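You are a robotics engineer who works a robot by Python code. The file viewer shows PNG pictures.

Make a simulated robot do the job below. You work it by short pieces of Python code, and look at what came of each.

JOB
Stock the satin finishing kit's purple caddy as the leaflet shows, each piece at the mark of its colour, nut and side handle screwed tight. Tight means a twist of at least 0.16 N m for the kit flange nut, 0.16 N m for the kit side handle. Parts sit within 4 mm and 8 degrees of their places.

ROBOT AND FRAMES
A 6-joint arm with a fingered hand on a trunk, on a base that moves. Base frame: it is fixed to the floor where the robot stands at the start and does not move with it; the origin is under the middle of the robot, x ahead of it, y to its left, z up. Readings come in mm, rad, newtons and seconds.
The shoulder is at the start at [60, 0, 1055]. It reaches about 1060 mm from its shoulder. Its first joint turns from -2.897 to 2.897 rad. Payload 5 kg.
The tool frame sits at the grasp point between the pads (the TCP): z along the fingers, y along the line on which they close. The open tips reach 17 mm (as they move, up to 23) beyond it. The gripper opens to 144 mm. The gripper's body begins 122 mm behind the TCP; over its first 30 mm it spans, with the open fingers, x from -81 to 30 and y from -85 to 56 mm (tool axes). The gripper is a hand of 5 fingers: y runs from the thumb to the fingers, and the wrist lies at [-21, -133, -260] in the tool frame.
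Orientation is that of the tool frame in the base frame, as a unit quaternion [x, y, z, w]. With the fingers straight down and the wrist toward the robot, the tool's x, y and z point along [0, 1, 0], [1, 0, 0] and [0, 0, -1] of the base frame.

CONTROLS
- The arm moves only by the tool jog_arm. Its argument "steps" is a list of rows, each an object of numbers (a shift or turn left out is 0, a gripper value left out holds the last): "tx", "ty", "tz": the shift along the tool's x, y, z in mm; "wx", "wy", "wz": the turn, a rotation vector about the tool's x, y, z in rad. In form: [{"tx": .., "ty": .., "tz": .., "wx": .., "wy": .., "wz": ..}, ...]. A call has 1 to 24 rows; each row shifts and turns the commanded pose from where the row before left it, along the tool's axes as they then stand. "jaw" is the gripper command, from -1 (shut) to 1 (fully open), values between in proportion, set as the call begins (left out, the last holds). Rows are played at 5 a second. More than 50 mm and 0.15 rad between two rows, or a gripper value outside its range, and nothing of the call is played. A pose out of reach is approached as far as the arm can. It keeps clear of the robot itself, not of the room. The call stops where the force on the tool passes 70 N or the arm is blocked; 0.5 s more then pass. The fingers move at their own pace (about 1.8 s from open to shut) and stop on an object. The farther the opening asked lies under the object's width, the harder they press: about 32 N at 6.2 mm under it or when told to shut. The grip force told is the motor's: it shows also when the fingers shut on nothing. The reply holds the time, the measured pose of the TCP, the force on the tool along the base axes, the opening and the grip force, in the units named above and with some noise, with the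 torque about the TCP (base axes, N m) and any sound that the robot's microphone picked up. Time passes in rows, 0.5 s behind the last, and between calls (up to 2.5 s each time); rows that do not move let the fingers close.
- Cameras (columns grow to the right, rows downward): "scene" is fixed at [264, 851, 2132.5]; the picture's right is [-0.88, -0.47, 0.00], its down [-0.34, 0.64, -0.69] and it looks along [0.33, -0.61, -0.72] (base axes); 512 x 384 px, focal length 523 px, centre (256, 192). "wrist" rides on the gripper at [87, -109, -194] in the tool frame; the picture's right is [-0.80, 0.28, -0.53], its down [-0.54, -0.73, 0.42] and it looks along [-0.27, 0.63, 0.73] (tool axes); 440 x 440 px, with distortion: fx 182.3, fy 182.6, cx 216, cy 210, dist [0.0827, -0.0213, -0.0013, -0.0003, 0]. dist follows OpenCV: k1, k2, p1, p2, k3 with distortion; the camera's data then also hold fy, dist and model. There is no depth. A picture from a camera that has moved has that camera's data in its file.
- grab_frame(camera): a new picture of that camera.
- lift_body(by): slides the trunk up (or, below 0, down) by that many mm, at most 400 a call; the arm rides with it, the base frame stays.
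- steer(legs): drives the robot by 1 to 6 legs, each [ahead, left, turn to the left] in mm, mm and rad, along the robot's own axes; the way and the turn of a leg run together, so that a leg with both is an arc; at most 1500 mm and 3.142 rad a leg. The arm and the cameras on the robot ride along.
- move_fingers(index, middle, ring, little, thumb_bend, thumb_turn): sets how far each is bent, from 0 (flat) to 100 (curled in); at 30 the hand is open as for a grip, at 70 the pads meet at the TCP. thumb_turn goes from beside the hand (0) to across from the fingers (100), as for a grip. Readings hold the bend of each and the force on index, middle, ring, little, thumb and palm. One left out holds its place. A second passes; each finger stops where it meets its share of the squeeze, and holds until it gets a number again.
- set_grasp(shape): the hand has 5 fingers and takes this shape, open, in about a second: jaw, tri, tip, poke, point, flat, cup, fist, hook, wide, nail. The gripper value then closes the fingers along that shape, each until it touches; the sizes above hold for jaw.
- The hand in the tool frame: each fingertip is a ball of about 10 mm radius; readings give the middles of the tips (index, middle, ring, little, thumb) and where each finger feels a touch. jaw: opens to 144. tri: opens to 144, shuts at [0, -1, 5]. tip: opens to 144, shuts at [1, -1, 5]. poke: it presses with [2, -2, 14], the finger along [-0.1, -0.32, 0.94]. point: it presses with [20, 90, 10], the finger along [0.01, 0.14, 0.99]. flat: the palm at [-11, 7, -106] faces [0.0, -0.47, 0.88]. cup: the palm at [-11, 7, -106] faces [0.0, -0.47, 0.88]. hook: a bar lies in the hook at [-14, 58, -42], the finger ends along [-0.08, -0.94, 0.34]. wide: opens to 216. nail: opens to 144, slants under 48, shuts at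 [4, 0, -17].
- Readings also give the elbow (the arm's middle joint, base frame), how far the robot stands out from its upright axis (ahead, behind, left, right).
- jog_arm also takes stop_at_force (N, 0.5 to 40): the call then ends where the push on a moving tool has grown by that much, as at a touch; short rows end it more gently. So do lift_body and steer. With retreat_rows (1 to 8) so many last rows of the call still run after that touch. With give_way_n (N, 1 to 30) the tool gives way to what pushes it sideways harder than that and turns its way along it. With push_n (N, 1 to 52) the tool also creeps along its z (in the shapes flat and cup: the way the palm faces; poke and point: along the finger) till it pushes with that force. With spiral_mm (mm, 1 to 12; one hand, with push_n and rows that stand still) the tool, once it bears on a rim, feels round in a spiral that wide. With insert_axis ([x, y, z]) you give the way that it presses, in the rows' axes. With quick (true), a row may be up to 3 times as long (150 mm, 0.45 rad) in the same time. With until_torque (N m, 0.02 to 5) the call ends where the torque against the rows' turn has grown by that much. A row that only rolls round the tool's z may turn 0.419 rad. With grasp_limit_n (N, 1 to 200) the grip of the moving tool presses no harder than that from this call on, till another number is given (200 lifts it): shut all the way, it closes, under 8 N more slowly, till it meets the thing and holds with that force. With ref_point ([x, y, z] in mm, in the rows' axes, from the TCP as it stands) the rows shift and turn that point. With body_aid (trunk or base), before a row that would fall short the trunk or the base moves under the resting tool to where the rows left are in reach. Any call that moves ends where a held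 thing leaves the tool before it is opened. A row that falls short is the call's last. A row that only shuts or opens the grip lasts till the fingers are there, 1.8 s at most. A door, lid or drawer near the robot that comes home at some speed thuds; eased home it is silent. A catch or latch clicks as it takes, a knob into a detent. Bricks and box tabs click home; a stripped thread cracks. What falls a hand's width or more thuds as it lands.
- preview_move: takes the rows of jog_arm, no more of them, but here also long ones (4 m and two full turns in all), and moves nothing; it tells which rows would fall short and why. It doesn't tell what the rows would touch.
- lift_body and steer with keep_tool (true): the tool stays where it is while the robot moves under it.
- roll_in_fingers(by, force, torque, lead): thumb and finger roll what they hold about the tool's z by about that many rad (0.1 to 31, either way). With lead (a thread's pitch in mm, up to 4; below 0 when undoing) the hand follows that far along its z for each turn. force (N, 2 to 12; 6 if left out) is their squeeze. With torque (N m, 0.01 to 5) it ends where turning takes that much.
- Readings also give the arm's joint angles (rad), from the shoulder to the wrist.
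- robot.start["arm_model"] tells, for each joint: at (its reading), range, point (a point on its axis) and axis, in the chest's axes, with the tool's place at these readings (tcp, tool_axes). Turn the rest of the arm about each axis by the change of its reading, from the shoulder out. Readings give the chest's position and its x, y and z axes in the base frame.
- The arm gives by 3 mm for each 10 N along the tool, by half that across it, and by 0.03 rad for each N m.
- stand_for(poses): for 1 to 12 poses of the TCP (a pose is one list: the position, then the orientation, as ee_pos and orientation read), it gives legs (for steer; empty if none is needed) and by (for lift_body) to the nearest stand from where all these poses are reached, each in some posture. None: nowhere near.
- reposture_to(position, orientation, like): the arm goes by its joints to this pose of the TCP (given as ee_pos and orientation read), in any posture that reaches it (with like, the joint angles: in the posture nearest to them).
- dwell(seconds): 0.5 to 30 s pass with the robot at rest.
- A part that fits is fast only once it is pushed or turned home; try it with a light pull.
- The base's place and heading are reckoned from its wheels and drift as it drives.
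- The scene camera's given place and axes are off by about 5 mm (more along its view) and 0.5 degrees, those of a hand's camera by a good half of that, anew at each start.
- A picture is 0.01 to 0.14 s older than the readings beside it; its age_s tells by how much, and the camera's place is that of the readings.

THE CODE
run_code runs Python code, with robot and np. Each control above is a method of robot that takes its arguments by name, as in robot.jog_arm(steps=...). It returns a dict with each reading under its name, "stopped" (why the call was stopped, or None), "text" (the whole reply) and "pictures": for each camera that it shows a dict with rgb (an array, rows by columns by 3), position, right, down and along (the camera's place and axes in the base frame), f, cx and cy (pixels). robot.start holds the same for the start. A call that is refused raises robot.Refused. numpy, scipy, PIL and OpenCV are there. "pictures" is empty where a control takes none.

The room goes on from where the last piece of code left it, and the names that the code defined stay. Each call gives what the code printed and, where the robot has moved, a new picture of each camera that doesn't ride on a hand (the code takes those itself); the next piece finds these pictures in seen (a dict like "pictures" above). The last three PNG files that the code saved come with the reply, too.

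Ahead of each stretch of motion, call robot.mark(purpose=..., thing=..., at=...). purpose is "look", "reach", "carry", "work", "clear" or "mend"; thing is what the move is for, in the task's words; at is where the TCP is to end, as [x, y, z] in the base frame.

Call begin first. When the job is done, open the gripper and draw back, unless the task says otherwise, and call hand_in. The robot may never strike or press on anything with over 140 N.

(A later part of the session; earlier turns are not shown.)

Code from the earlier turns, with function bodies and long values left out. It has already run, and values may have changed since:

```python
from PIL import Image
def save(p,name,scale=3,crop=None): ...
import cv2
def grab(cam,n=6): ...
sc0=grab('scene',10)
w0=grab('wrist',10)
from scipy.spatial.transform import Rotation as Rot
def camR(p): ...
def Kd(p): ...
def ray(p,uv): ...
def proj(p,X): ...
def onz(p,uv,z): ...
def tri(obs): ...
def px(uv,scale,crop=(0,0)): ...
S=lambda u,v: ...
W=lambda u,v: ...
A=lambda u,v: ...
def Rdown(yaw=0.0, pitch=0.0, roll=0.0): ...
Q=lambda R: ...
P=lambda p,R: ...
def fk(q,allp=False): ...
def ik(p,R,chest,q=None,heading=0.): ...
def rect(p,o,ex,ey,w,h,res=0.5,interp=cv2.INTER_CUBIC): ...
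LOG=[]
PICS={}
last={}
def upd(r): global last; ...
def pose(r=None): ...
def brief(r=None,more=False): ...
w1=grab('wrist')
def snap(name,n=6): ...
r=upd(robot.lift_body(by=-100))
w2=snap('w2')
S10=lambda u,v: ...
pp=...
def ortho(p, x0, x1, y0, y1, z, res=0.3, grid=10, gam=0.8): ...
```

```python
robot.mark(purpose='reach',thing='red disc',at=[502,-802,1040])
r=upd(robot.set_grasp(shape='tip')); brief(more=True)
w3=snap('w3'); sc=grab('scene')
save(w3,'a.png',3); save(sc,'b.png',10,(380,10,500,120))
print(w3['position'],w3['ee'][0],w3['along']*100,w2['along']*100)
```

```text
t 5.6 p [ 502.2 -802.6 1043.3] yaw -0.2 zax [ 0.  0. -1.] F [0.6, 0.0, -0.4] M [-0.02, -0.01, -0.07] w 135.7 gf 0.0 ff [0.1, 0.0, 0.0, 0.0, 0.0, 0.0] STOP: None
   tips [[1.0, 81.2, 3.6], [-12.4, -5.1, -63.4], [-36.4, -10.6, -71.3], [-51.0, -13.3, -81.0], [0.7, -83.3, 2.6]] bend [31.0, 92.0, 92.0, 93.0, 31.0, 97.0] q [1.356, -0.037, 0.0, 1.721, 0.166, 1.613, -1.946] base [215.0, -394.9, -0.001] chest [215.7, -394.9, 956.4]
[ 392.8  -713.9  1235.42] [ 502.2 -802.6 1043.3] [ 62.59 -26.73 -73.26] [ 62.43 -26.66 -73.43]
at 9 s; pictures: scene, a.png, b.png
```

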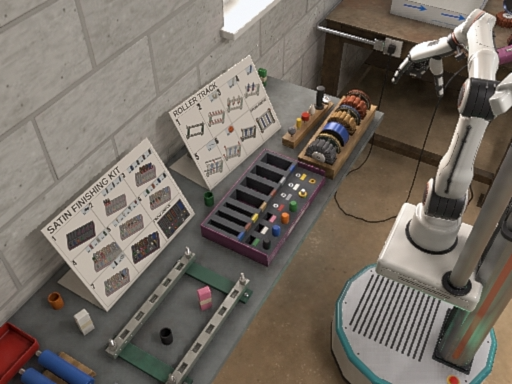

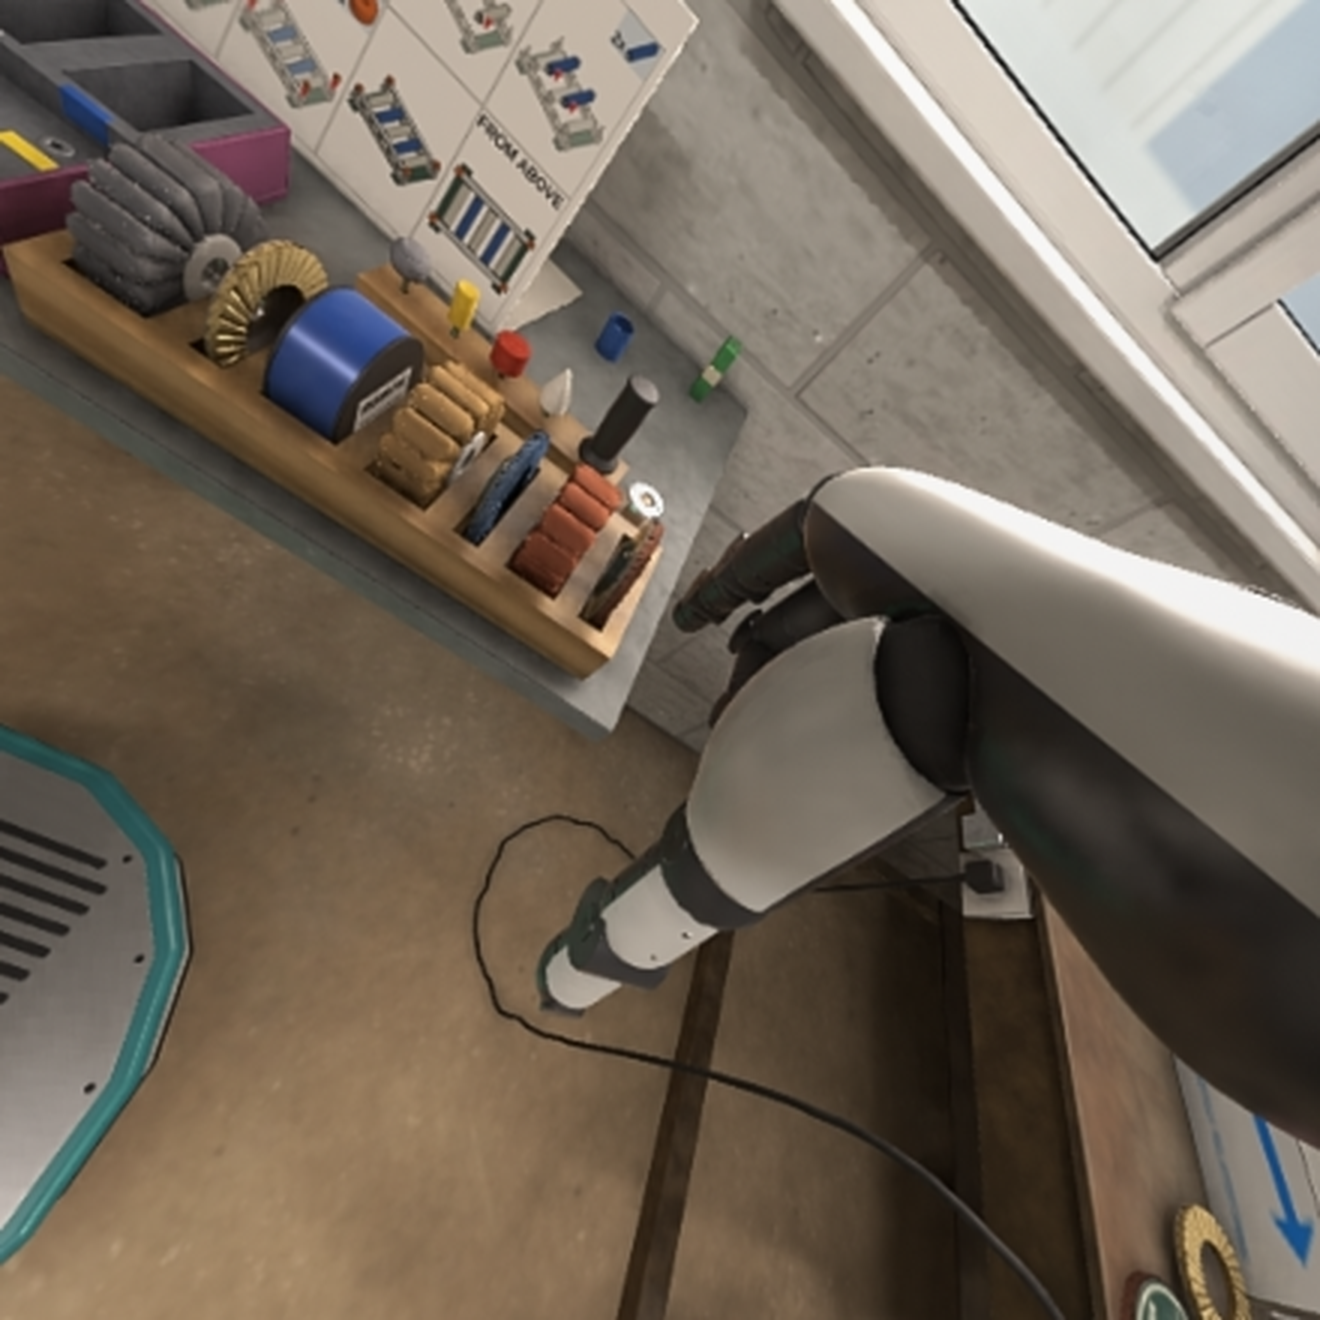

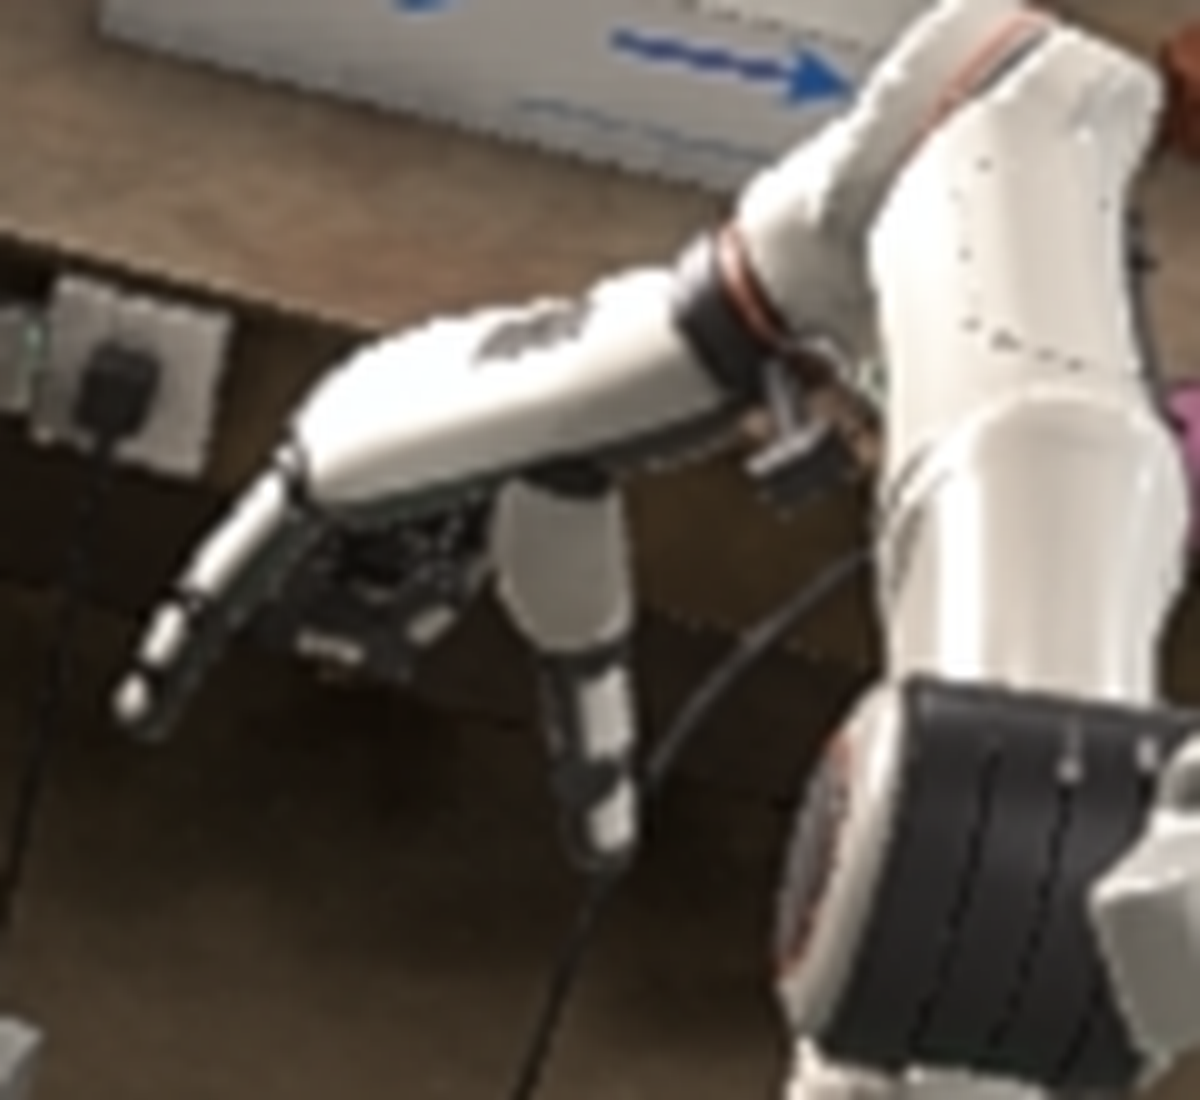

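```python
for i in range(8):
    r=robot.grab_frame(camera='wrist'); p=r['pictures']['wrist']
    print(r['text'][:150].replace('\n',' | '),r['taken'],p['position'],p['along']*100,p['age_s'],p['rgb'][100:104,100,0])
def shift(a,b,box):
    x0,y0,x1,y1=box
    g=lambda p:cv2.cvtColor(p['rgb'],cv2.COLOR_RGB2GRAY)[y0:y1,x0:x1].astype(np.float32)
    M=np.eye(2,3,dtype=np.float32)
    cc,M=cv2.findTransformECC(g(a),g(b),M,cv2.MOTION_TRANSLATION,(3,100,1e-6),None,1)
    return M[:,2],cc
print(shift(w2,w3,(20,20,200,200)),shift(w3,p,(20,20,200,200)))
print(proj(w3,w3['ee'][0]+np.array(last['fingertips'])[[0,4]]@w3['ee'][1].T)*3)
```

```text
taken  [ 393.1 -714.  1235.2] [ 62.59 -26.72 -73.26] 0.051 [24 32 52 58]
taken  [ 393.1 -714.  1235.2] [ 62.59 -26.72 -73.26] 0.038 [22 29 47 53]
taken  [ 393.1 -714.  1235.2] [ 62.59 -26.72 -73.26] 0.026 [27 31 51 59]
taken  [ 393.1 -714.  1235.2] [ 62.59 -26.72 -73.26] 0.036 [26 32 52 59]
taken  [ 393.1 -714.  1235.2] [ 62.59 -26.73 -73.26] 0.023 [24 30 50 54]
taken  [ 393.1 -714.  1235.2] [ 62.59 -26.72 -73.26] 0.044 [23 30 52 58]
taken  [ 393.1 -714.  1235.2] [ 62.59 -26.72 -73.26] 0.021 [23 29 48 55]
taken  [ 393.1 -714.  1235.2] [ 62.59 -26.72 -73.26] 0.041 [24 32 50 57]
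(array([-0.17, -0.46], dtype=float32), 0.9848886939312437) (array([ 0.07, -0.  ], dtype=float32), 0.9981613333407339)
[[685.99 614.45]
 [566.53 972.03]]
at 12 s; pictures: none, as the robot has not moved
```

```python
from scipy.spatial.transform import Slerp
MOUNT=[]
def snap(name,n=6):
    prev=None
    for i in range(8):
        p=robot.grab_frame(camera='wrist')['pictures']['wrist']
        if prev is not None and np.linalg.norm(p['position']-prev['position'])<0.11: break
        prev=p
    p=grab('wrist',n); p['ee']=pose(); p['read']={k:v for k,v in last.items() if k not in('pictures','text')}
    PICS[name]=p; return p
def rows_from(poses,p0,R0):
    rows=[]
    for p,R in poses:
        t=R0.T@(p-p0); w=Rot.from_matrix(R0.T@R).as_rotvec()
        rows.append(dict(tx=float(t[0]),ty=float(t[1]),tz=float(t[2]),wx=float(w[0]),wy=float(w[1]),wz=float(w[2])))
        p0,R0=p,R
    return rows
def plan(wps,v=42,wv=0.13,blend=40,ease=2,start=None,vend=None):
    p0,R0=start or pose()
    Ps=[p0];Rs=[R0]
    for w in wps:
        if isinstance(w,tuple) and len(w)==2: Ps.append(np.array(w[0],float));Rs.append(w[1])
        else: Ps.append(np.array(w,float));Rs.append(Rs[-1])
    # dense path with rounded corners, parameter u = waypoint index
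    n=len(Ps); us=np.linspace(0,n-1,200*(n-1)+1)
    lin=lambda u:np.array([np.interp(u,range(n),[p[k] for p in Ps]) for k in range(3)]).T
    D=lin(us)
    for i in range(1,n-1):
        a=min(0.5,blend/max(1e-6,np.linalg.norm(Ps[i]-Ps[i-1]))); b=min(0.5,blend/max(1e-6,np.linalg.norm(Ps[i+1]-Ps[i])))
        m=(us>=i-a)&(us<=i+b); u=us[m]
        s=np.where(u<i,0.5*(u-(i-a))/a,0.5+0.5*(u-i)/b)[:,None]
        D[m]=(1-s)**2*lin(i-a)+2*s*(1-s)*Ps[i]+s**2*lin(i+b)
    sl=Slerp(range(n),Rot.from_matrix(np.array(Rs))); RR=sl(us)
    dp=np.linalg.norm(np.diff(D,axis=0),axis=1); dw=(RR[:-1].inv()*RR[1:]).magnitude()
    c=np.r_[0,np.cumsum(np.maximum(dp/v,dw/wv)+1e-9)]; L=c[-1]
    N=max(1,int(np.ceil(L-1e-6)))
    while True:
        sp=np.array([min(1,(i+1)/(ease+1),(N-i)/(ease+1)) for i in range(N)]) if ease else np.ones(N)
        if sp.sum()>=L-1e-6: break
        N+=1
    s=np.cumsum(sp)/sp.sum()*L; uu=np.clip(np.interp(s,c,us),0,n-1)
    poses=[(np.array([np.interp(u,us,D[:,k]) for k in range(3)]),sl(u).as_matrix()) for u in uu]
    return rows_from(poses,p0,R0),poses
def J(w): return float(np.clip(w/72.-1,-1,1))
def go(wps,v=42,wv=0.13,blend=40,ease=2,w=None,pre=0,post=0,start=None,quiet=False,check=True,**kw):
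    rows,poses=plan(wps,v,wv,blend,ease,start)
    rows=[{'tx':0.}]*pre+rows+[{'tx':0.}]*post
    if w is not None: kw['jaw']=J(w)
    if check and len(rows)<=24:
        t=robot.preview_move(steps=rows)['text']
        if 'short' in t and 'no row' not in t.lower() and 'none' not in t.lower(): print('PREVIEW:',t); raise RuntimeError('short')
    while rows:
        r=upd(robot.jog_arm(steps=rows[:24],**kw)); rows=rows[24:]
        LOG.append({k:v for k,v in r.items() if k not in('pictures',)})
        if r['stopped']: break
    if not quiet: brief(r)
    return r
RY=Rdown(-1.5)
rows,_=plan([((712,-793,1005),RY)])
print(len(rows),robot.preview_move(steps=rows))
```

```text
8 {'stopped': None, 'text': 'every row is in reach\nfingertips at the last pose, as now bent (base frame): [[792.0, -793.0, 1000.0], [706.0, -805.0, 1071.0], [700.0, -826.0, 1082.0], [698.0, -842.0, 1092.0], [628.0, -790.0, 1001.0]]', 'every row is in reach': '', 'fingertips at the last pose, as now bent (base frame)': [[792.0, -793.0, 1000.0], [706.0, -805.0, 1071.0], [700.0, -826.0, 1082.0], [698.0, -842.0, 1092.0], [628.0, -790.0, 1001.0]], 'pictures': {}}
at 14 s; pictures: scene
```

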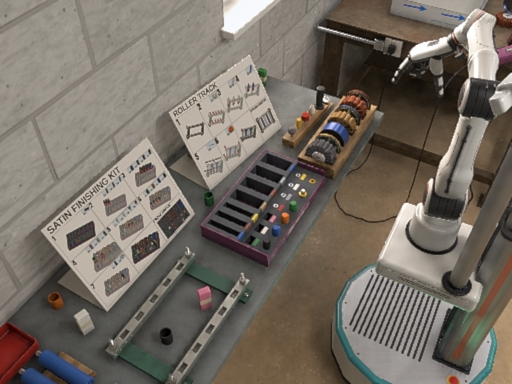

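```python
def go(wps,v=42,wv=0.13,blend=40,ease=2,w=None,pre=0,post=0,start=None,quiet=False,check=True,**kw):
    rows,poses=plan(wps,v,wv,blend,ease,start)
    rows=[{'tx':0.}]*pre+rows+[{'tx':0.}]*post
    if w is not None: kw['jaw']=J(w)
    if check and len(rows)<=24:
        t=robot.preview_move(steps=rows)['text']
        if 'every row is in reach' not in t: print('PREVIEW:',t); raise RuntimeError('short')
    while rows:
        r=upd(robot.jog_arm(steps=rows[:24],**kw)); rows=rows[24:]
        LOG.append({k:v for k,v in r.items() if k not in('pictures',)})
        if r['stopped']: break
    if not quiet: brief(r)
    return r
w3b=snap('w3b')
robot.mark(purpose='reach',thing='red disc',at=[712,-793,1000])
r=go([((712,-793,1000),RY)],w=124); brief(more=True)
w4=snap('w4'); print(w4['position'], r['pictures'].keys())
save(w4,'a.png',3.5)
```

```text
t 19.9 p [ 709.7 -792.7  999.2] yaw -1.5 zax [ 0.  0. -1.] F [0.0, -0.7, 0.0] M [0.03, -0.01, -0.06] w 123.4 gf 0.1 ff [0.0, 0.0, 0.0, 0.0, 0.0, 0.0] STOP: None
    {"joints allow a turn about the tool's z of": [2.793, -1.222]}
t 19.9 p [ 709.7 -792.7  999.2] yaw -1.5 zax [ 0.  0. -1.] F [0.0, -0.7, 0.0] M [0.03, -0.01, -0.06] w 123.4 gf 0.1 ff [0.0, 0.0, 0.0, 0.0, 0.0, 0.0] STOP: None
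    {"joints allow a turn about the tool's z of": [2.793, -1.222]}
   tips [[0.1, 71.5, 6.0], [-12.5, -5.2, -67.1], [-35.0, -9.9, -78.6], [-52.5, -11.9, -87.3], [0.2, -73.9, 4.0]] bend [35.0, 93.0, 95.0, 96.0, 36.0, 98.0] q [0.942, 0.18, 0.0, 1.574, 0.25, 1.223, -1.47] base [215.0, -394.9, -0.001] chest [216.2, -394.9, 956.4]
[ 603.2 -700.4 1193. ] dict_keys([])
at 20 s; pictures: scene, a.png
```

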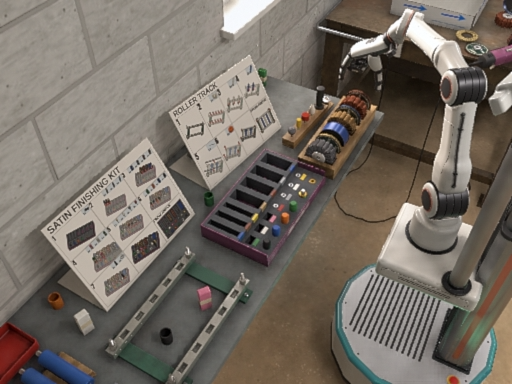

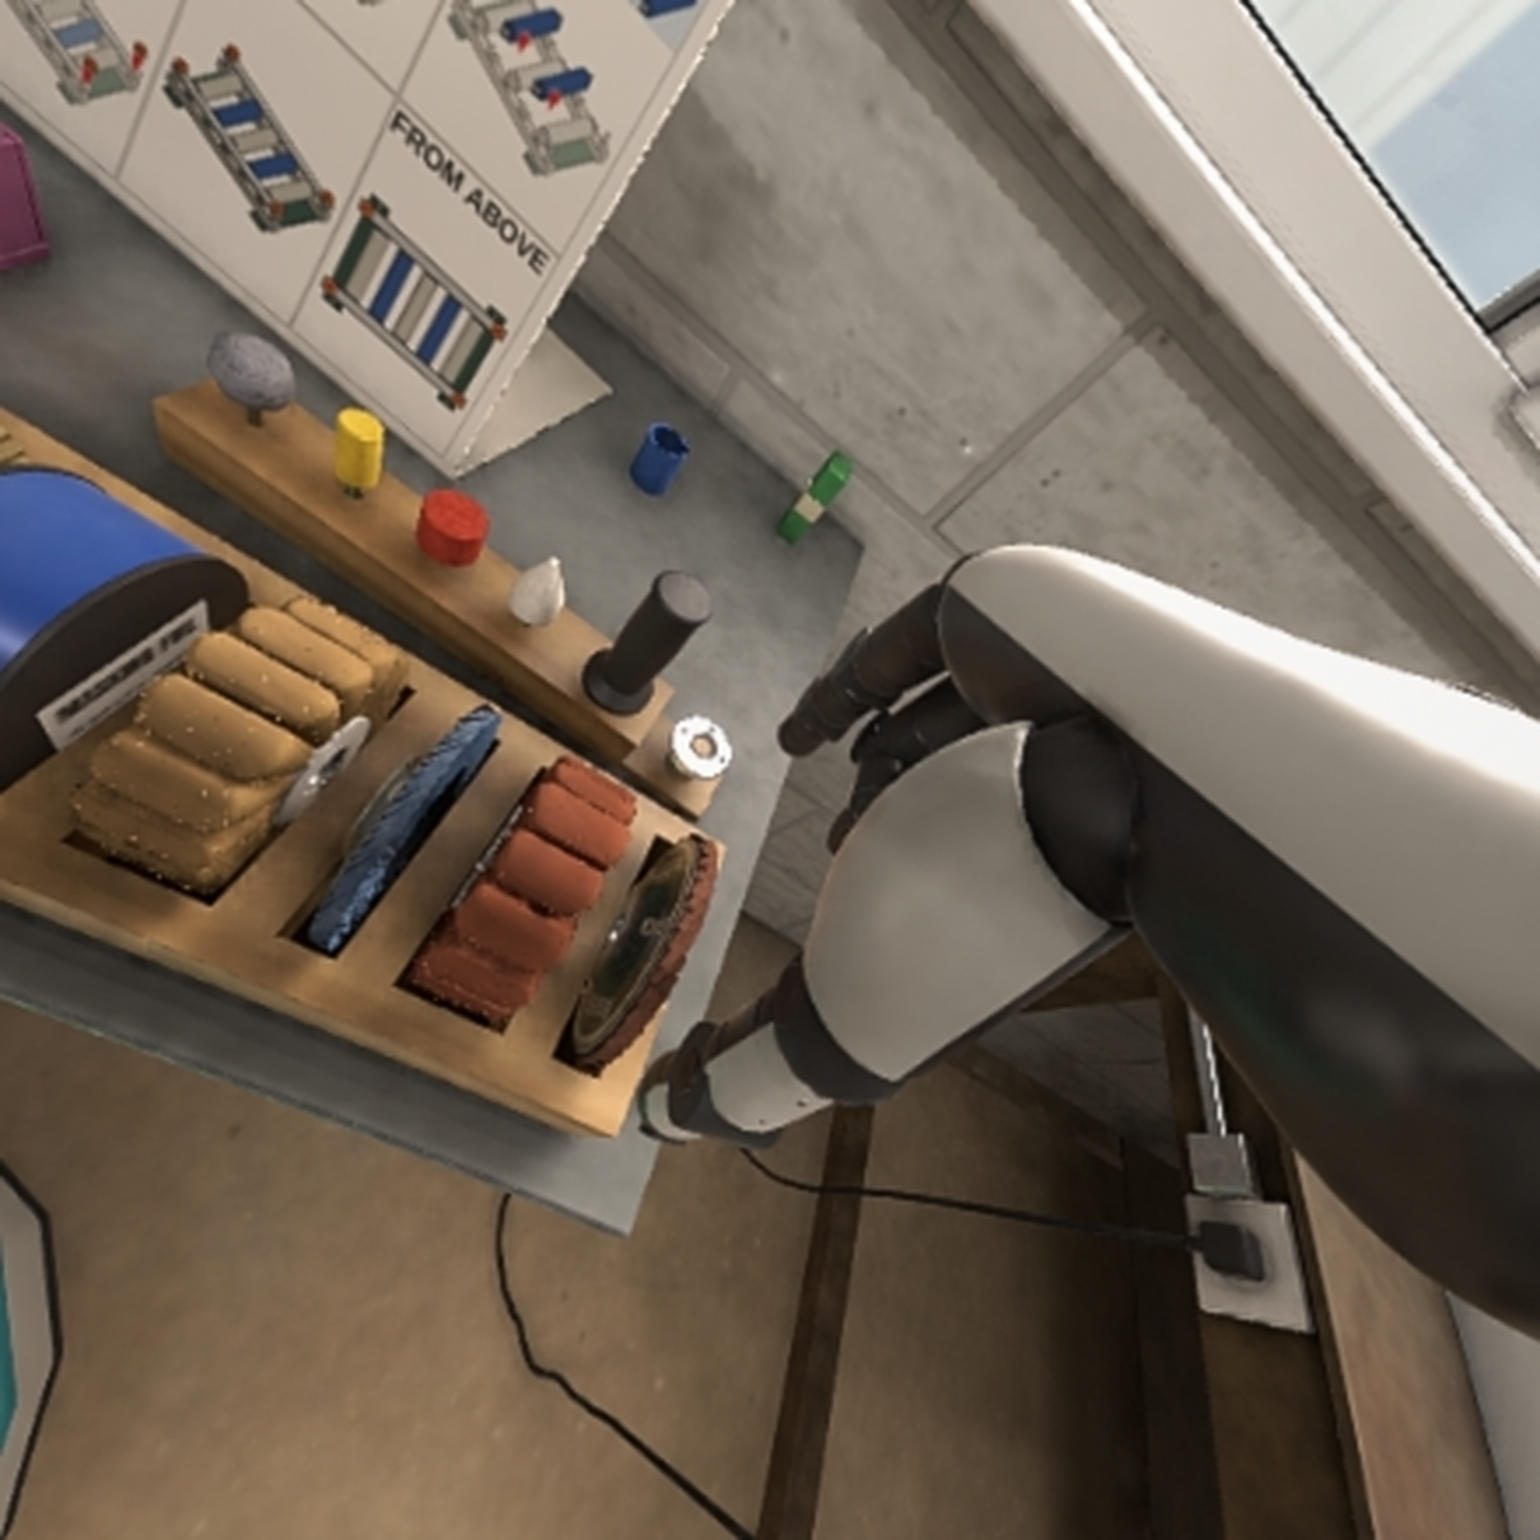

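```python
from scipy.optimize import least_squares
for k in ['w0','w2','w3b','w4']:
    p=PICS[k]; pe,Re=p['ee']
    print(k,Re.T@(p['position']-pe),Rot.from_matrix(Re.T@camR(p)).as_rotvec()*1000)
sift=cv2.SIFT_create(contrastThreshold=0.015)
handmask=np.full((440,440),255,np.uint8)
cv2.fillPoly(handmask,[np.array([(440,195),(290,148),(262,155),(215,200),(205,250),(172,315),(180,340),(260,325),(325,280),(380,350),(440,395)])],0)
def feats(p):
    if 'kp' not in p:
        g=cv2.resize(cv2.cvtColor(p['rgb'],cv2.COLOR_RGB2GRAY),None,fx=2,fy=2,interpolation=cv2.INTER_CUBIC)
        kp,de=sift.detectAndCompute(g,cv2.resize(handmask,None,fx=2,fy=2,interpolation=cv2.INTER_NEAREST))
        p['kp']=(np.array([k.pt for k in kp])-0.25+0.5)/2-0.5; p['de']=de
    return p['kp'],p['de']
def match(a,b,th=3.):
    ka,da=feats(a);kb,db=feats(b)
    m=cv2.BFMatcher().knnMatch(da,db,k=2)
    m=[x for x,y in m if x.distance<0.75*y.distance]
    if not m: return np.zeros((0,2)),np.zeros((0,2))
    ua=ka[[x.queryIdx for x in m]];ub=kb[[x.trainIdx for x in m]]
    e=epi(a,b,ua,ub); k=np.abs(e)<th
    return ua[k],ub[k]
def epi(a,b,ua,ub):
    va=ray(a,ua);vb=ray(b,ub);t=b['position']-a['position'];t=t/np.linalg.norm(t)
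    na=np.cross(t,va);nb=np.cross(t,vb)
    return 182*np.einsum('ij,ij->i',na,vb)/np.sqrt((na**2).sum(1)+(nb**2).sum(1))
def corr(p,x):
    # x[:3]: rotation (mrad), x[3:6]: shift (mm), both in the camera's axes
    R=camR(p); R2=R@Rot.from_rotvec(np.array(x[:3])/1000).as_matrix()
    q=dict(p); q['right'],q['down'],q['along']=R2.T; q['position']=p['position']+R@np.array(x[3:6]); return q
prs=[('w1','w3b'),('w1','w4'),('w3b','w4'),('w2','w4')]
MM={k:match(PICS[k[0]],PICS[k[1]]) for k in prs}
for k,(ua,ub) in MM.items():
    e=epi(PICS[k[0]],PICS[k[1]],ua,ub); print(k,len(ua),np.median(e),np.median(np.abs(e)))
for sub in ([prs[2]],[prs[3]],prs[:3],prs):
    f=lambda x:np.concatenate([epi(corr(PICS[a],np.r_[x,0,0,0]),corr(PICS[b],np.r_[x,0,0,0]),*MM[a,b]) for a,b in sub]+[x/30])
    s=least_squares(f,np.zeros(3),loss='soft_l1',f_scale=0.2); print(s.x,np.median(np.abs(s.fun)))
```

```text
w0 [  89.  -109.5 -194.2] [-609.35  801.53 2482.8 ]
w2 [  88.89 -110.73 -192.75] [-610.94  797.72 2483.96]
w3b [  88.56 -109.08 -191.93] [-610.07  798.53 2481.78]
w4 [  89.56 -108.82 -193.8 ] [-610.64  801.47 2484.06]
('w1', 'w3b') 435 -0.0821839842428395 0.10755179482693483
('w1', 'w4') 205 0.04251591700161776 0.23412655744399466
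('w3b', 'w4') 235 0.3811413802906765 0.403344925526956
('w2', 'w4') 253 0.45888616406055754 0.5044307762152611
[ 8.11  4.11 -7.2 ] 0.059528787311545504
[11.46  6.55 -3.77] 0.07974373485866926
[ 8.55 -4.86 -0.61] 0.09851154495719858
[10.19 -3.96  0.55] 0.1101232179306943
at 20 s; pictures: none, as the robot has not moved
```

```python
import scipy.sparse as sp
from scipy.sparse.linalg import spsolve
MATCH={}
def matchi(na,nb,th=4.):
    if (na,nb) in MATCH: return MATCH[na,nb]
    a,b=PICS[na],PICS[nb]
    ka,da=feats(a);kb,db=feats(b)
    m=cv2.BFMatcher().knnMatch(da,db,k=2)
    m=[x for x,y in m if x.distance<0.72*y.distance]
    ii=np.array([[x.queryIdx,x.trainIdx] for x in m],int).reshape(-1,2)
    if len(ii) and np.linalg.norm(a['position']-b['position'])>8:
        ii=ii[np.abs(epi(a,b,ka[ii[:,0]],kb[ii[:,1]]))<th]
    MATCH[na,nb]=ii; return ii
def tracks(names,pairs=None):
    par={}
    def find(a):
        while par.setdefault(a,a)!=a: par[a]=par[par[a]]; a=par[a]
        return a
    key=lambda n,i:(n,round(float(PICS[n]['kp'][i,0]),2),round(float(PICS[n]['kp'][i,1]),2))
    for i,na in enumerate(names):
        for nb in names[i+1:]:
            if pairs is not None and not pairs(na,nb): continue
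            ii=matchi(na,nb)
            if len(ii)<12: continue
            for a,b in ii: par[find(key(na,a))]=find(key(nb,b))
    T={}
    for k in list(par): T.setdefault(find(k),[]).append(k)
    return [[(n,(u,v)) for n,u,v in t] for t in T.values() if len({n for n,_,_ in t})==len(t)>=2]
STAND={'w0':0}
def standof(n): return PICS[n].get('stand',STAND.get(n,1))
def applyx(p,m,s,d):
    q=corr(p,m+d); 
    c=np.array([780,-300,0.]); Rz=Rot.from_euler('z',s[2]/1000).as_matrix()
    for k in('right','down','along'): q[k]=Rz@q[k]
    q['position']=Rz@(q['position']-c)+c+np.array([s[0],s[1],0]); return q
def BA(names,TR,sr=1.0,st=0.4,its=12,m0=None,verbose=True,fix=1,extra=None):
    stands=sorted({standof(n) for n in names}); nv=len(names)
    m=np.zeros(6) if m0 is None else m0.copy(); Sx={s:SOFF.get(s,np.zeros(3)).copy() for s in stands}; D={n:np.zeros(6) for n in names}
    cam=lambda n:applyx(PICS[n],m,Sx[standof(n)],D[n])
    C={n:cam(n) for n in names}; X=[];ob=[]
    for t in TR:
        vs=np.array([ray(C[n],uv) for n,uv in t])
        if np.degrees(np.arccos(np.clip((vs@vs.T).min(),-1,1)))<4: continue
        x,e=tri([(C[n],np.array(uv)) for n,uv in t])
        if max(e)>5 or min((x-C[n]['position'])@C[n]['along'] for n,_ in t)<80 or x[0]>1400 or x[2]<-100: continue
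        for n,uv in t: ob.append((names.index(n),len(X),*uv))
        X.append(x)
    X=np.array(X);ob=np.array(ob);vi=ob[:,0].astype(int);xi=ob[:,1].astype(int);uv=ob[:,2:]
    nc=6+3*len(stands)+6*nv
    for it in range(its):
        rows=[];cols=[];vals=[];res=np.zeros((len(ob),2))
        for k,n in enumerate(names):
            idx=np.where(vi==k)[0]
            if not len(idx): continue
            s=standof(n);c=cam(n);Xs=X[xi[idx]];u0=proj(c,Xs);res[idx]=u0-uv[idx]
            def add(col,dJ):
                for a in(0,1): rows.append(2*idx+a);cols.append(np.broadcast_to(col,idx.shape));vals.append(dJ[:,a])
            for j in range(6):
                e=np.zeros(6);e[j]=.1;dJ=(proj(applyx(PICS[n],m+e,Sx[s],D[n]),Xs)-u0)/.1
                add(j,dJ);add(6+3*len(stands)+6*k+j,dJ)
            for j in range(3):
                e=np.zeros(3);e[j]=.1
                add(6+3*stands.index(s)+j,(proj(applyx(PICS[n],m,Sx[s]+e,D[n]),Xs)-u0)/.1)
                add(nc+3*xi[idx]+j,(proj(c,Xs+e)-u0)/.1)
        Jm=sp.csr_matrix((np.concatenate(vals),(np.concatenate(rows),np.concatenate(cols))),shape=(2*len(ob),nc+3*len(X)))
        rn=np.linalg.norm(res,axis=1);cs=max(0.25,2*0.6**it);wt=np.repeat(1/(1+(rn/cs)**2),2)/0.2**2
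        pw=np.r_[[1/7**2]*3,[1/3**2]*3,np.concatenate([[1e4]*3 if s==fix else [1/20**2]*3 for s in stands]),np.tile([1/sr**2]*3+[1/st**2]*3,nv),np.full(3*len(X),1e-6)]
        x0=np.r_[m,np.concatenate([Sx[s] for s in stands]),np.concatenate([D[n] for n in names]),np.zeros(3*len(X))]
        Hm=(Jm.T@sp.diags(wt)@Jm+sp.diags(pw)).tocsr();g=Jm.T@(wt*res.ravel())+pw*x0
        Hcc=Hm[:nc,:nc].toarray();Hcp=Hm[:nc,nc:];Hpp=Hm[nc:,nc:].tobsr((3,3));Hi=sp.bsr_matrix((np.linalg.inv(Hpp.data),Hpp.indices,Hpp.indptr),shape=Hpp.shape)
        Sc=Hcc-(Hcp@Hi@Hcp.T).toarray();dc=-np.linalg.solve(Sc,g[:nc]-Hcp@(Hi@g[nc:]));dp=-Hi@(g[nc:]+Hcp.T@dc)
        m=m+dc[:6]
        for k,s in enumerate(stands):Sx[s]=Sx[s]+dc[6+3*k:9+3*k]
        for k,n in enumerate(names):D[n]=D[n]+dc[6+3*len(stands)+6*k:][:6]
        X=X+dp.reshape(-1,3)
    if verbose:
        print('pts',len(X),'med res',np.median(rn).round(3),'mount',m,'+-',np.sqrt(np.diag(np.linalg.inv(Sc))[:6]),'stands',Sx)
        if verbose>1:
            for k,n in enumerate(names):print('  ',n,D[n],(vi==k).sum(),np.median(rn[vi==k]).round(2) if (vi==k).any() else '')
    return m,Sx,D,{n:cam(n) for n in names}
SOFF={}
names=['w0','w1','w2','w3b','w4']
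TR=tracks(names); print(len(TR))
m,Sx,D,C=BA(names,TR,verbose=2)
m,Sx,D,C=BA(names,TR,sr=2,st=1,verbose=2)
```

```text
1253
pts 588 med res 0.087 mount [ 7.91 -3.27 -3.7  -0.08 -0.25 -0.01] +- [2.2  1.47 2.6  2.99 2.99 2.99] stands {0: array([-0.51, -1.77, -3.5 ]), 1: array([0., 0., 0.])}
   w0 [-0.55 -0.65 -0.01  0.   -0.   -0.  ] 141 0.11
   w1 [-0.41 -0.36 -0.03 -0.23  0.16  0.16] 470 0.1
   w2 [ 1.36  1.5  -0.27  0.19 -0.45  0.43] 400 0.09
   w3b [-0.3   0.16  0.87 -0.03  0.27 -0.78] 401 0.08
   w4 [ 0.06 -0.72 -0.64  0.07  0.02  0.2 ] 263 0.07
pts 588 med res 0.088 mount [ 5.61 -2.38 -3.11  0.01 -0.12  0.07] +- [4.07 2.81 4.59 2.99 2.99 2.99] stands {0: array([ 0.67, -1.24, -3.36]), 1: array([-0.,  0.,  0.])}
   w0 [-0.68 -0.74 -0.01  0.04 -0.03 -0.04] 141 0.11
   w1 [-0.23 -0.27  0.02 -0.43  0.04  0.15] 470 0.1
   w2 [ 1.43  1.56 -0.27  0.09 -0.56  0.37] 400 0.09
   w3b [-0.2   0.18  0.87 -0.1   0.23 -0.89] 401 0.08
   w4 [ 0.14 -0.92 -0.87  0.4   0.3   0.42] 263 0.07
at 20 s; pictures: none, as the robot has not moved
```

```python
m,Sx,D,C=BA(names,TR,verbose=1); MNT=m
def zoom(p,crop,scale,gam=0.8,ticks=10,marks=None,lines=None):
    x0,y0,x1,y1=crop
    M=np.array([[scale,0,-x0*scale],[0,scale,-y0*scale]],float)
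    im=cv2.warpAffine(p['rgb'],M,(int((x1-x0)*scale),int((y1-y0)*scale)),flags=cv2.INTER_LANCZOS4)
    im=np.ascontiguousarray((255*(im/255.)**gam).astype(np.uint8))
    T=lambda X:np.round((proj(p,X)-[x0,y0])*scale*16).astype(np.int32)
    for X in (marks if marks is not None else []): cv2.circle(im,tuple(int(a) for a in T(X)),40,(0,255,255),-1,cv2.LINE_AA,4)
    for i,L in enumerate(lines or []):
        for u in T(np.array(L)): cv2.circle(im,(int(u[0]),int(u[1])),20,[(0,255,255),(255,0,255),(0,255,0),(255,255,0)][i%4],-1,cv2.LINE_AA,4)
    return im
def Z(crop,scale): return lambda u,v:np.array([u/scale+crop[0],v/scale+crop[1]])
def put(name,*ims,ax=1):
    if ax==1:
        h=max(i.shape[0] for i in ims); ims=[np.pad(i,((0,h-i.shape[0]),(0,0),(0,0))) for i in ims]
    else:
        h=max(i.shape[1] for i in ims); ims=[np.pad(i,((0,0),(0,h-i.shape[1]),(0,0))) for i in ims]
    Image.fromarray(np.concatenate(ims,ax)).save(name)
def tipsw(p):
    pe,Re=p['ee']; return pe+np.array(p['read']['fingertips'])[[0,4]]@Re.T
def ballo(p,c,r=10):
    v=c-p['position'];v/=np.linalg.norm(v);a=np.cross(v,[0,0,1.]);a/=np.linalg.norm(a);b=np.cross(v,a)
    t=np.linspace(0,2*np.pi,24)[:,None];return c+r*(np.cos(t)*a+np.sin(t)*b)
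c4=C['w4']
put('a.png',zoom(c4,(70,185,250,335),8,lines=[ballo(c4,t) for t in tipsw(c4)]))
put('b.png',zoom(C['w3b'],(140,130,240,230),12))
```

```text
pts 588 med res 0.087 mount [ 7.91 -3.27 -3.7  -0.08 -0.25 -0.01] +- [2.2  1.47 2.6  2.99 2.99 2.99] stands {0: array([-0.51, -1.77, -3.5 ]), 1: array([0., 0., 0.])}
at 20 s; pictures: a.png, b.png
```

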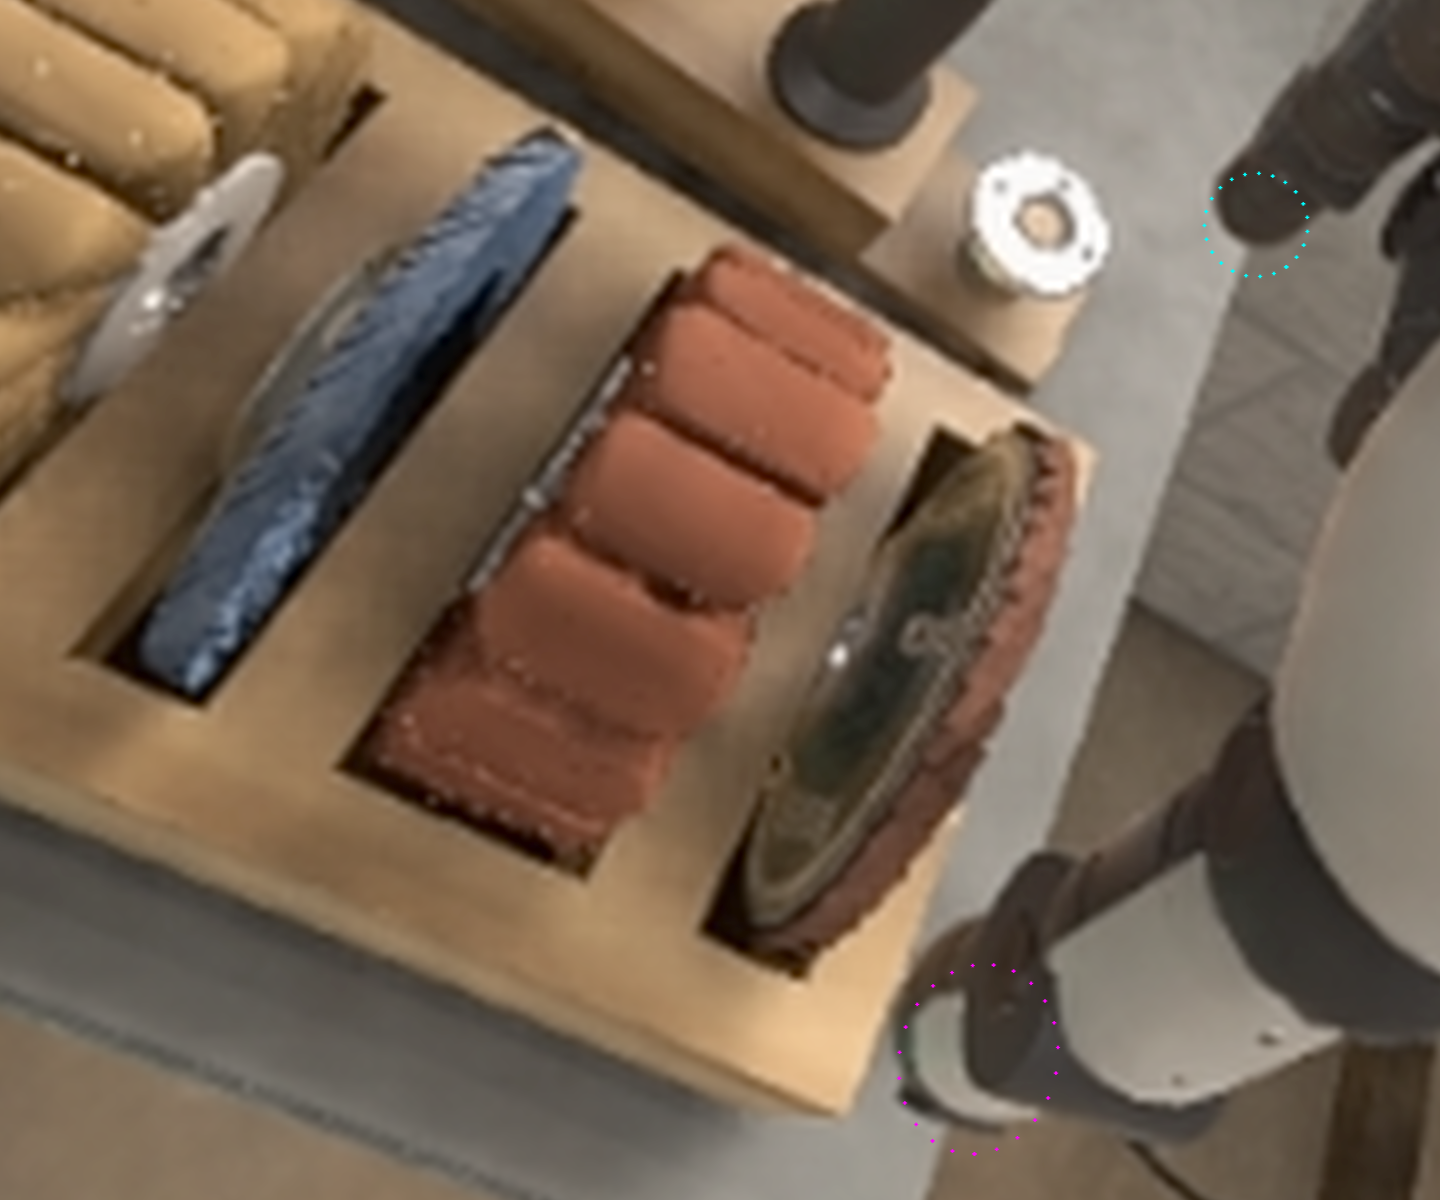

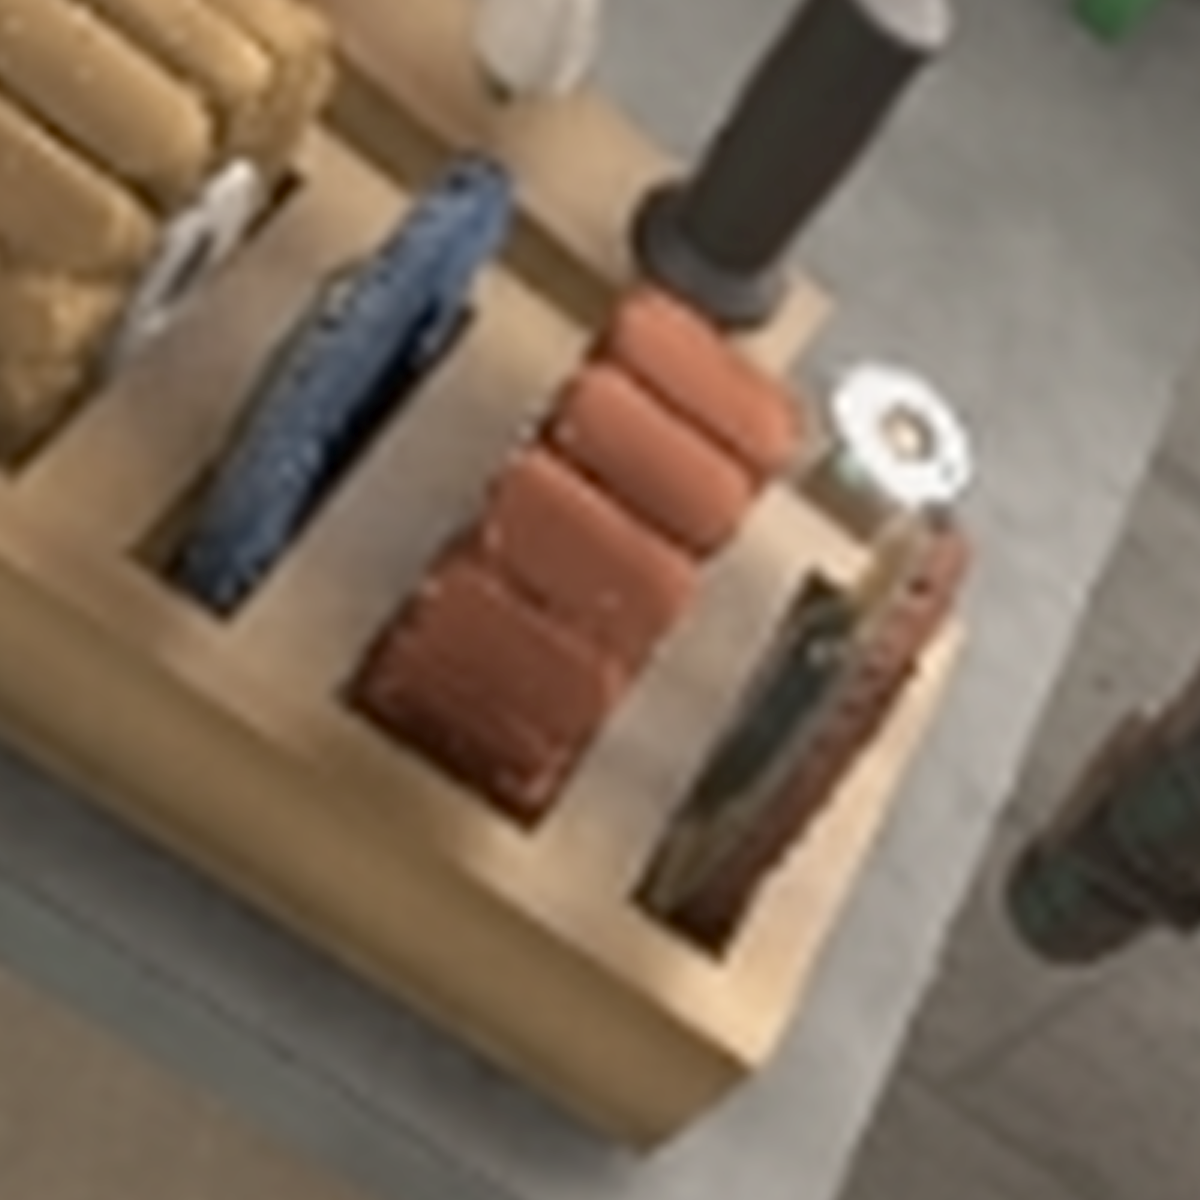

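```python
a=Z((70,185),8); b=Z((140,130),12); c3=C['w3b']
for k,(u,v) in {'red f1':((700,930),(628,902)),'red f2':((806,982),(722,962)),'red b1':((938,428),(815,570)),'blue f1':((68,657),(128,555)),'blue f2':((203,708),(226,622)),'blue b2':((580,210),(478,312)),
 'redw f1':((334,768),(335,697)),'redw f2':((586,881),(531,832)),'tan b2':((386,96),(305,178)),'rack FR':((850,1113),(757,1068)),'nut':((1040,224),(903,433)),'stand corner':((977,94),(832,303))}.items():
    print(k,*tri([(c4,a(*u)),(c3,b(*v))]))
def circ(c,n,r,N=48):
    n=np.array(n,float);n/=np.linalg.norm(n);a=np.cross(n,[0,0,1.] if abs(n[2])<.9 else [1,0,0]);a/=np.linalg.norm(a);b=np.cross(n,a)
    t=np.linspace(0,2*np.pi,N,endpoint=False)[:,None];return np.array(c,float)+r*(np.cos(t)*a+np.sin(t)*b)
def fitcirc(obs,c0,n0,r0,fixr=False,fixn=False):
    n0=np.array(n0,float);n0/=np.linalg.norm(n0);e1=np.cross(n0,[0,0,1.] if abs(n0[2])<.9 else [1,0,0]);e1/=np.linalg.norm(e1);e2=np.cross(n0,e1)
    def f(x):
        cc=circ(x[:3],n0+x[3]*e1+x[4]*e2,x[5],720);out=[]
        for p,uvs in obs:
            U=proj(p,cc)
            for u in uvs:
                i=np.argmin(((U-u)**2).sum(1));t=U[(i+1)%720]-U[i-1];t/=np.linalg.norm(t);d=u-U[i];out.append(t[0]*d[1]-t[1]*d[0])
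        return np.r_[out,(x[5]-r0)*(10 if fixr else .01),x[3:5]*(1000 if fixn else .5),(x[:3]-c0)*.001]
    s=least_squares(f,np.r_[c0,0,0,r0],diff_step=None,x_scale=[1,1,1,.02,.02,1]);x=s.x;n=n0+x[3]*e1+x[4]*e2
    return x[:3],n/np.linalg.norm(n),x[5],np.abs(s.fun).max()
o=[(c4,[a(*u) for u in [(748,880),(765,927),(800,915),(880,815),(950,700),(1005,570),(1032,480),(1020,432),(985,445)]]),(c3,[b(*u) for u in [(662,905),(700,872),(770,790),(850,660),(910,560),(925,512)]])]
cc,nn,rr,e=fitcirc(o,(712,-792,912),(0.03,1,0),49); print(cc,nn*100,rr,e)
L=[circ(cc,nn,rr),circ(cc-8*nn,nn,rr+1)]
put('a.png',zoom(c4,(140,220,230,320),10,lines=L),zoom(c3,(170,150,240,230),10,lines=L))
```

```text
red f1 [ 651.27 -774.26  902.54] [0.1, 0.1]
red f2 [ 650.19 -795.5   904.53] [0.0, 0.0]
red b1 [ 757.15 -776.52  903.8 ] [0.1, 0.1]
blue f1 [ 651.9  -666.47  905.33] [0.0, 0.0]
blue f2 [ 652.64 -686.04  903.95] [0.2, 0.1]
blue b2 [ 760.96 -687.9   902.32] [0.0, 0.0]
redw f1 [ 651.91 -708.09  904.21] [0.4, 0.2]
redw f2 [ 650.87 -751.75  904.57] [0.3, 0.2]
tan b2 [ 761.71 -646.11  902.71] [0.2, 0.1]
rack FR [ 635.39 -811.98  902.36] [0.5, 0.3]
nut [ 829.76 -782.75  891.53] [0.1, 0.1]
stand corner [ 857.75 -752.66  888.32] [0.0, 0.0]
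[ 700.64 -781.46  922.37] [ 2.05 99.91 -3.59] 48.25853957583007 0.5410381645273051
at 20 s; pictures: a.png
```

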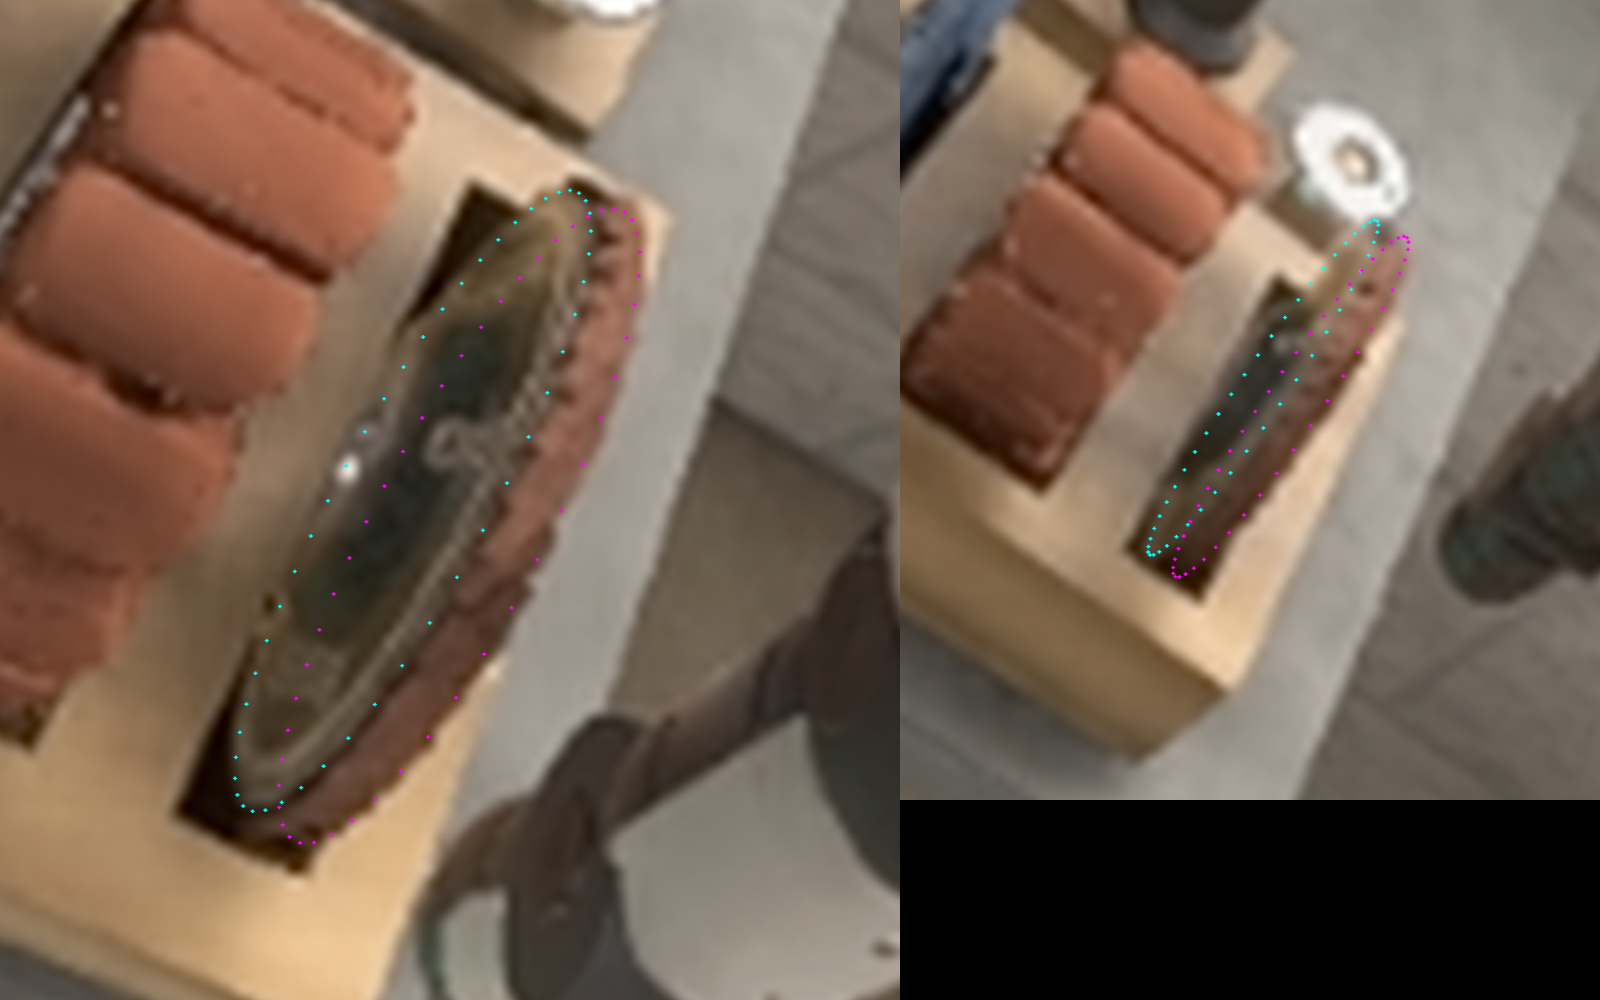

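```python
robot.mark(purpose='reach',thing='red disc',at=[703,-787.5,936])
r=go([((704,-788,975),RY),((703,-787.5,936),RY)],v=25,w=116); brief(more=True)
w5=snap('w5'); c5=corr(w5,MNT)
put('a.png',zoom(c5,(130,150,280,335),8,lines=[ballo(c5,t) for t in tipsw(c5)]+L))
```

```text
t 21.3 p [ 704.6 -786.3  937.1] yaw -1.5 zax [-0.  0. -1.] F [0.5, 0.4, 0.3] M [0.02, 0.01, 0.0] w 113.7 gf 0.1 ff [0.0, 0.1, 0.0, 0.0, 0.0, 0.0] STOP: None
    {"joints allow a turn about the tool's z of": [3.142, -1.222]}
t 21.3 p [ 704.6 -786.3  937.1] yaw -1.5 zax [-0.  0. -1.] F [0.5, 0.4, 0.3] M [0.02, 0.01, 0.0] w 113.7 gf 0.1 ff [0.0, 0.1, 0.0, 0.0, 0.0, 0.0] STOP: None
    {"joints allow a turn about the tool's z of": [3.142, -1.222]}
   tips [[-0.6, 68.2, 5.7], [-13.6, -6.5, -66.7], [-34.5, -10.1, -78.4], [-51.0, -11.6, -88.1], [0.3, -68.9, 3.5]] bend [38.0, 93.0, 95.0, 96.0, 39.0, 98.0] q [0.946, 0.188, 0.0, 1.719, 0.358, 1.077, -1.531] base [215.0, -394.9, -0.001] chest [216.9, -394.2, 954.2]
at 21 s; pictures: scene, a.png
```

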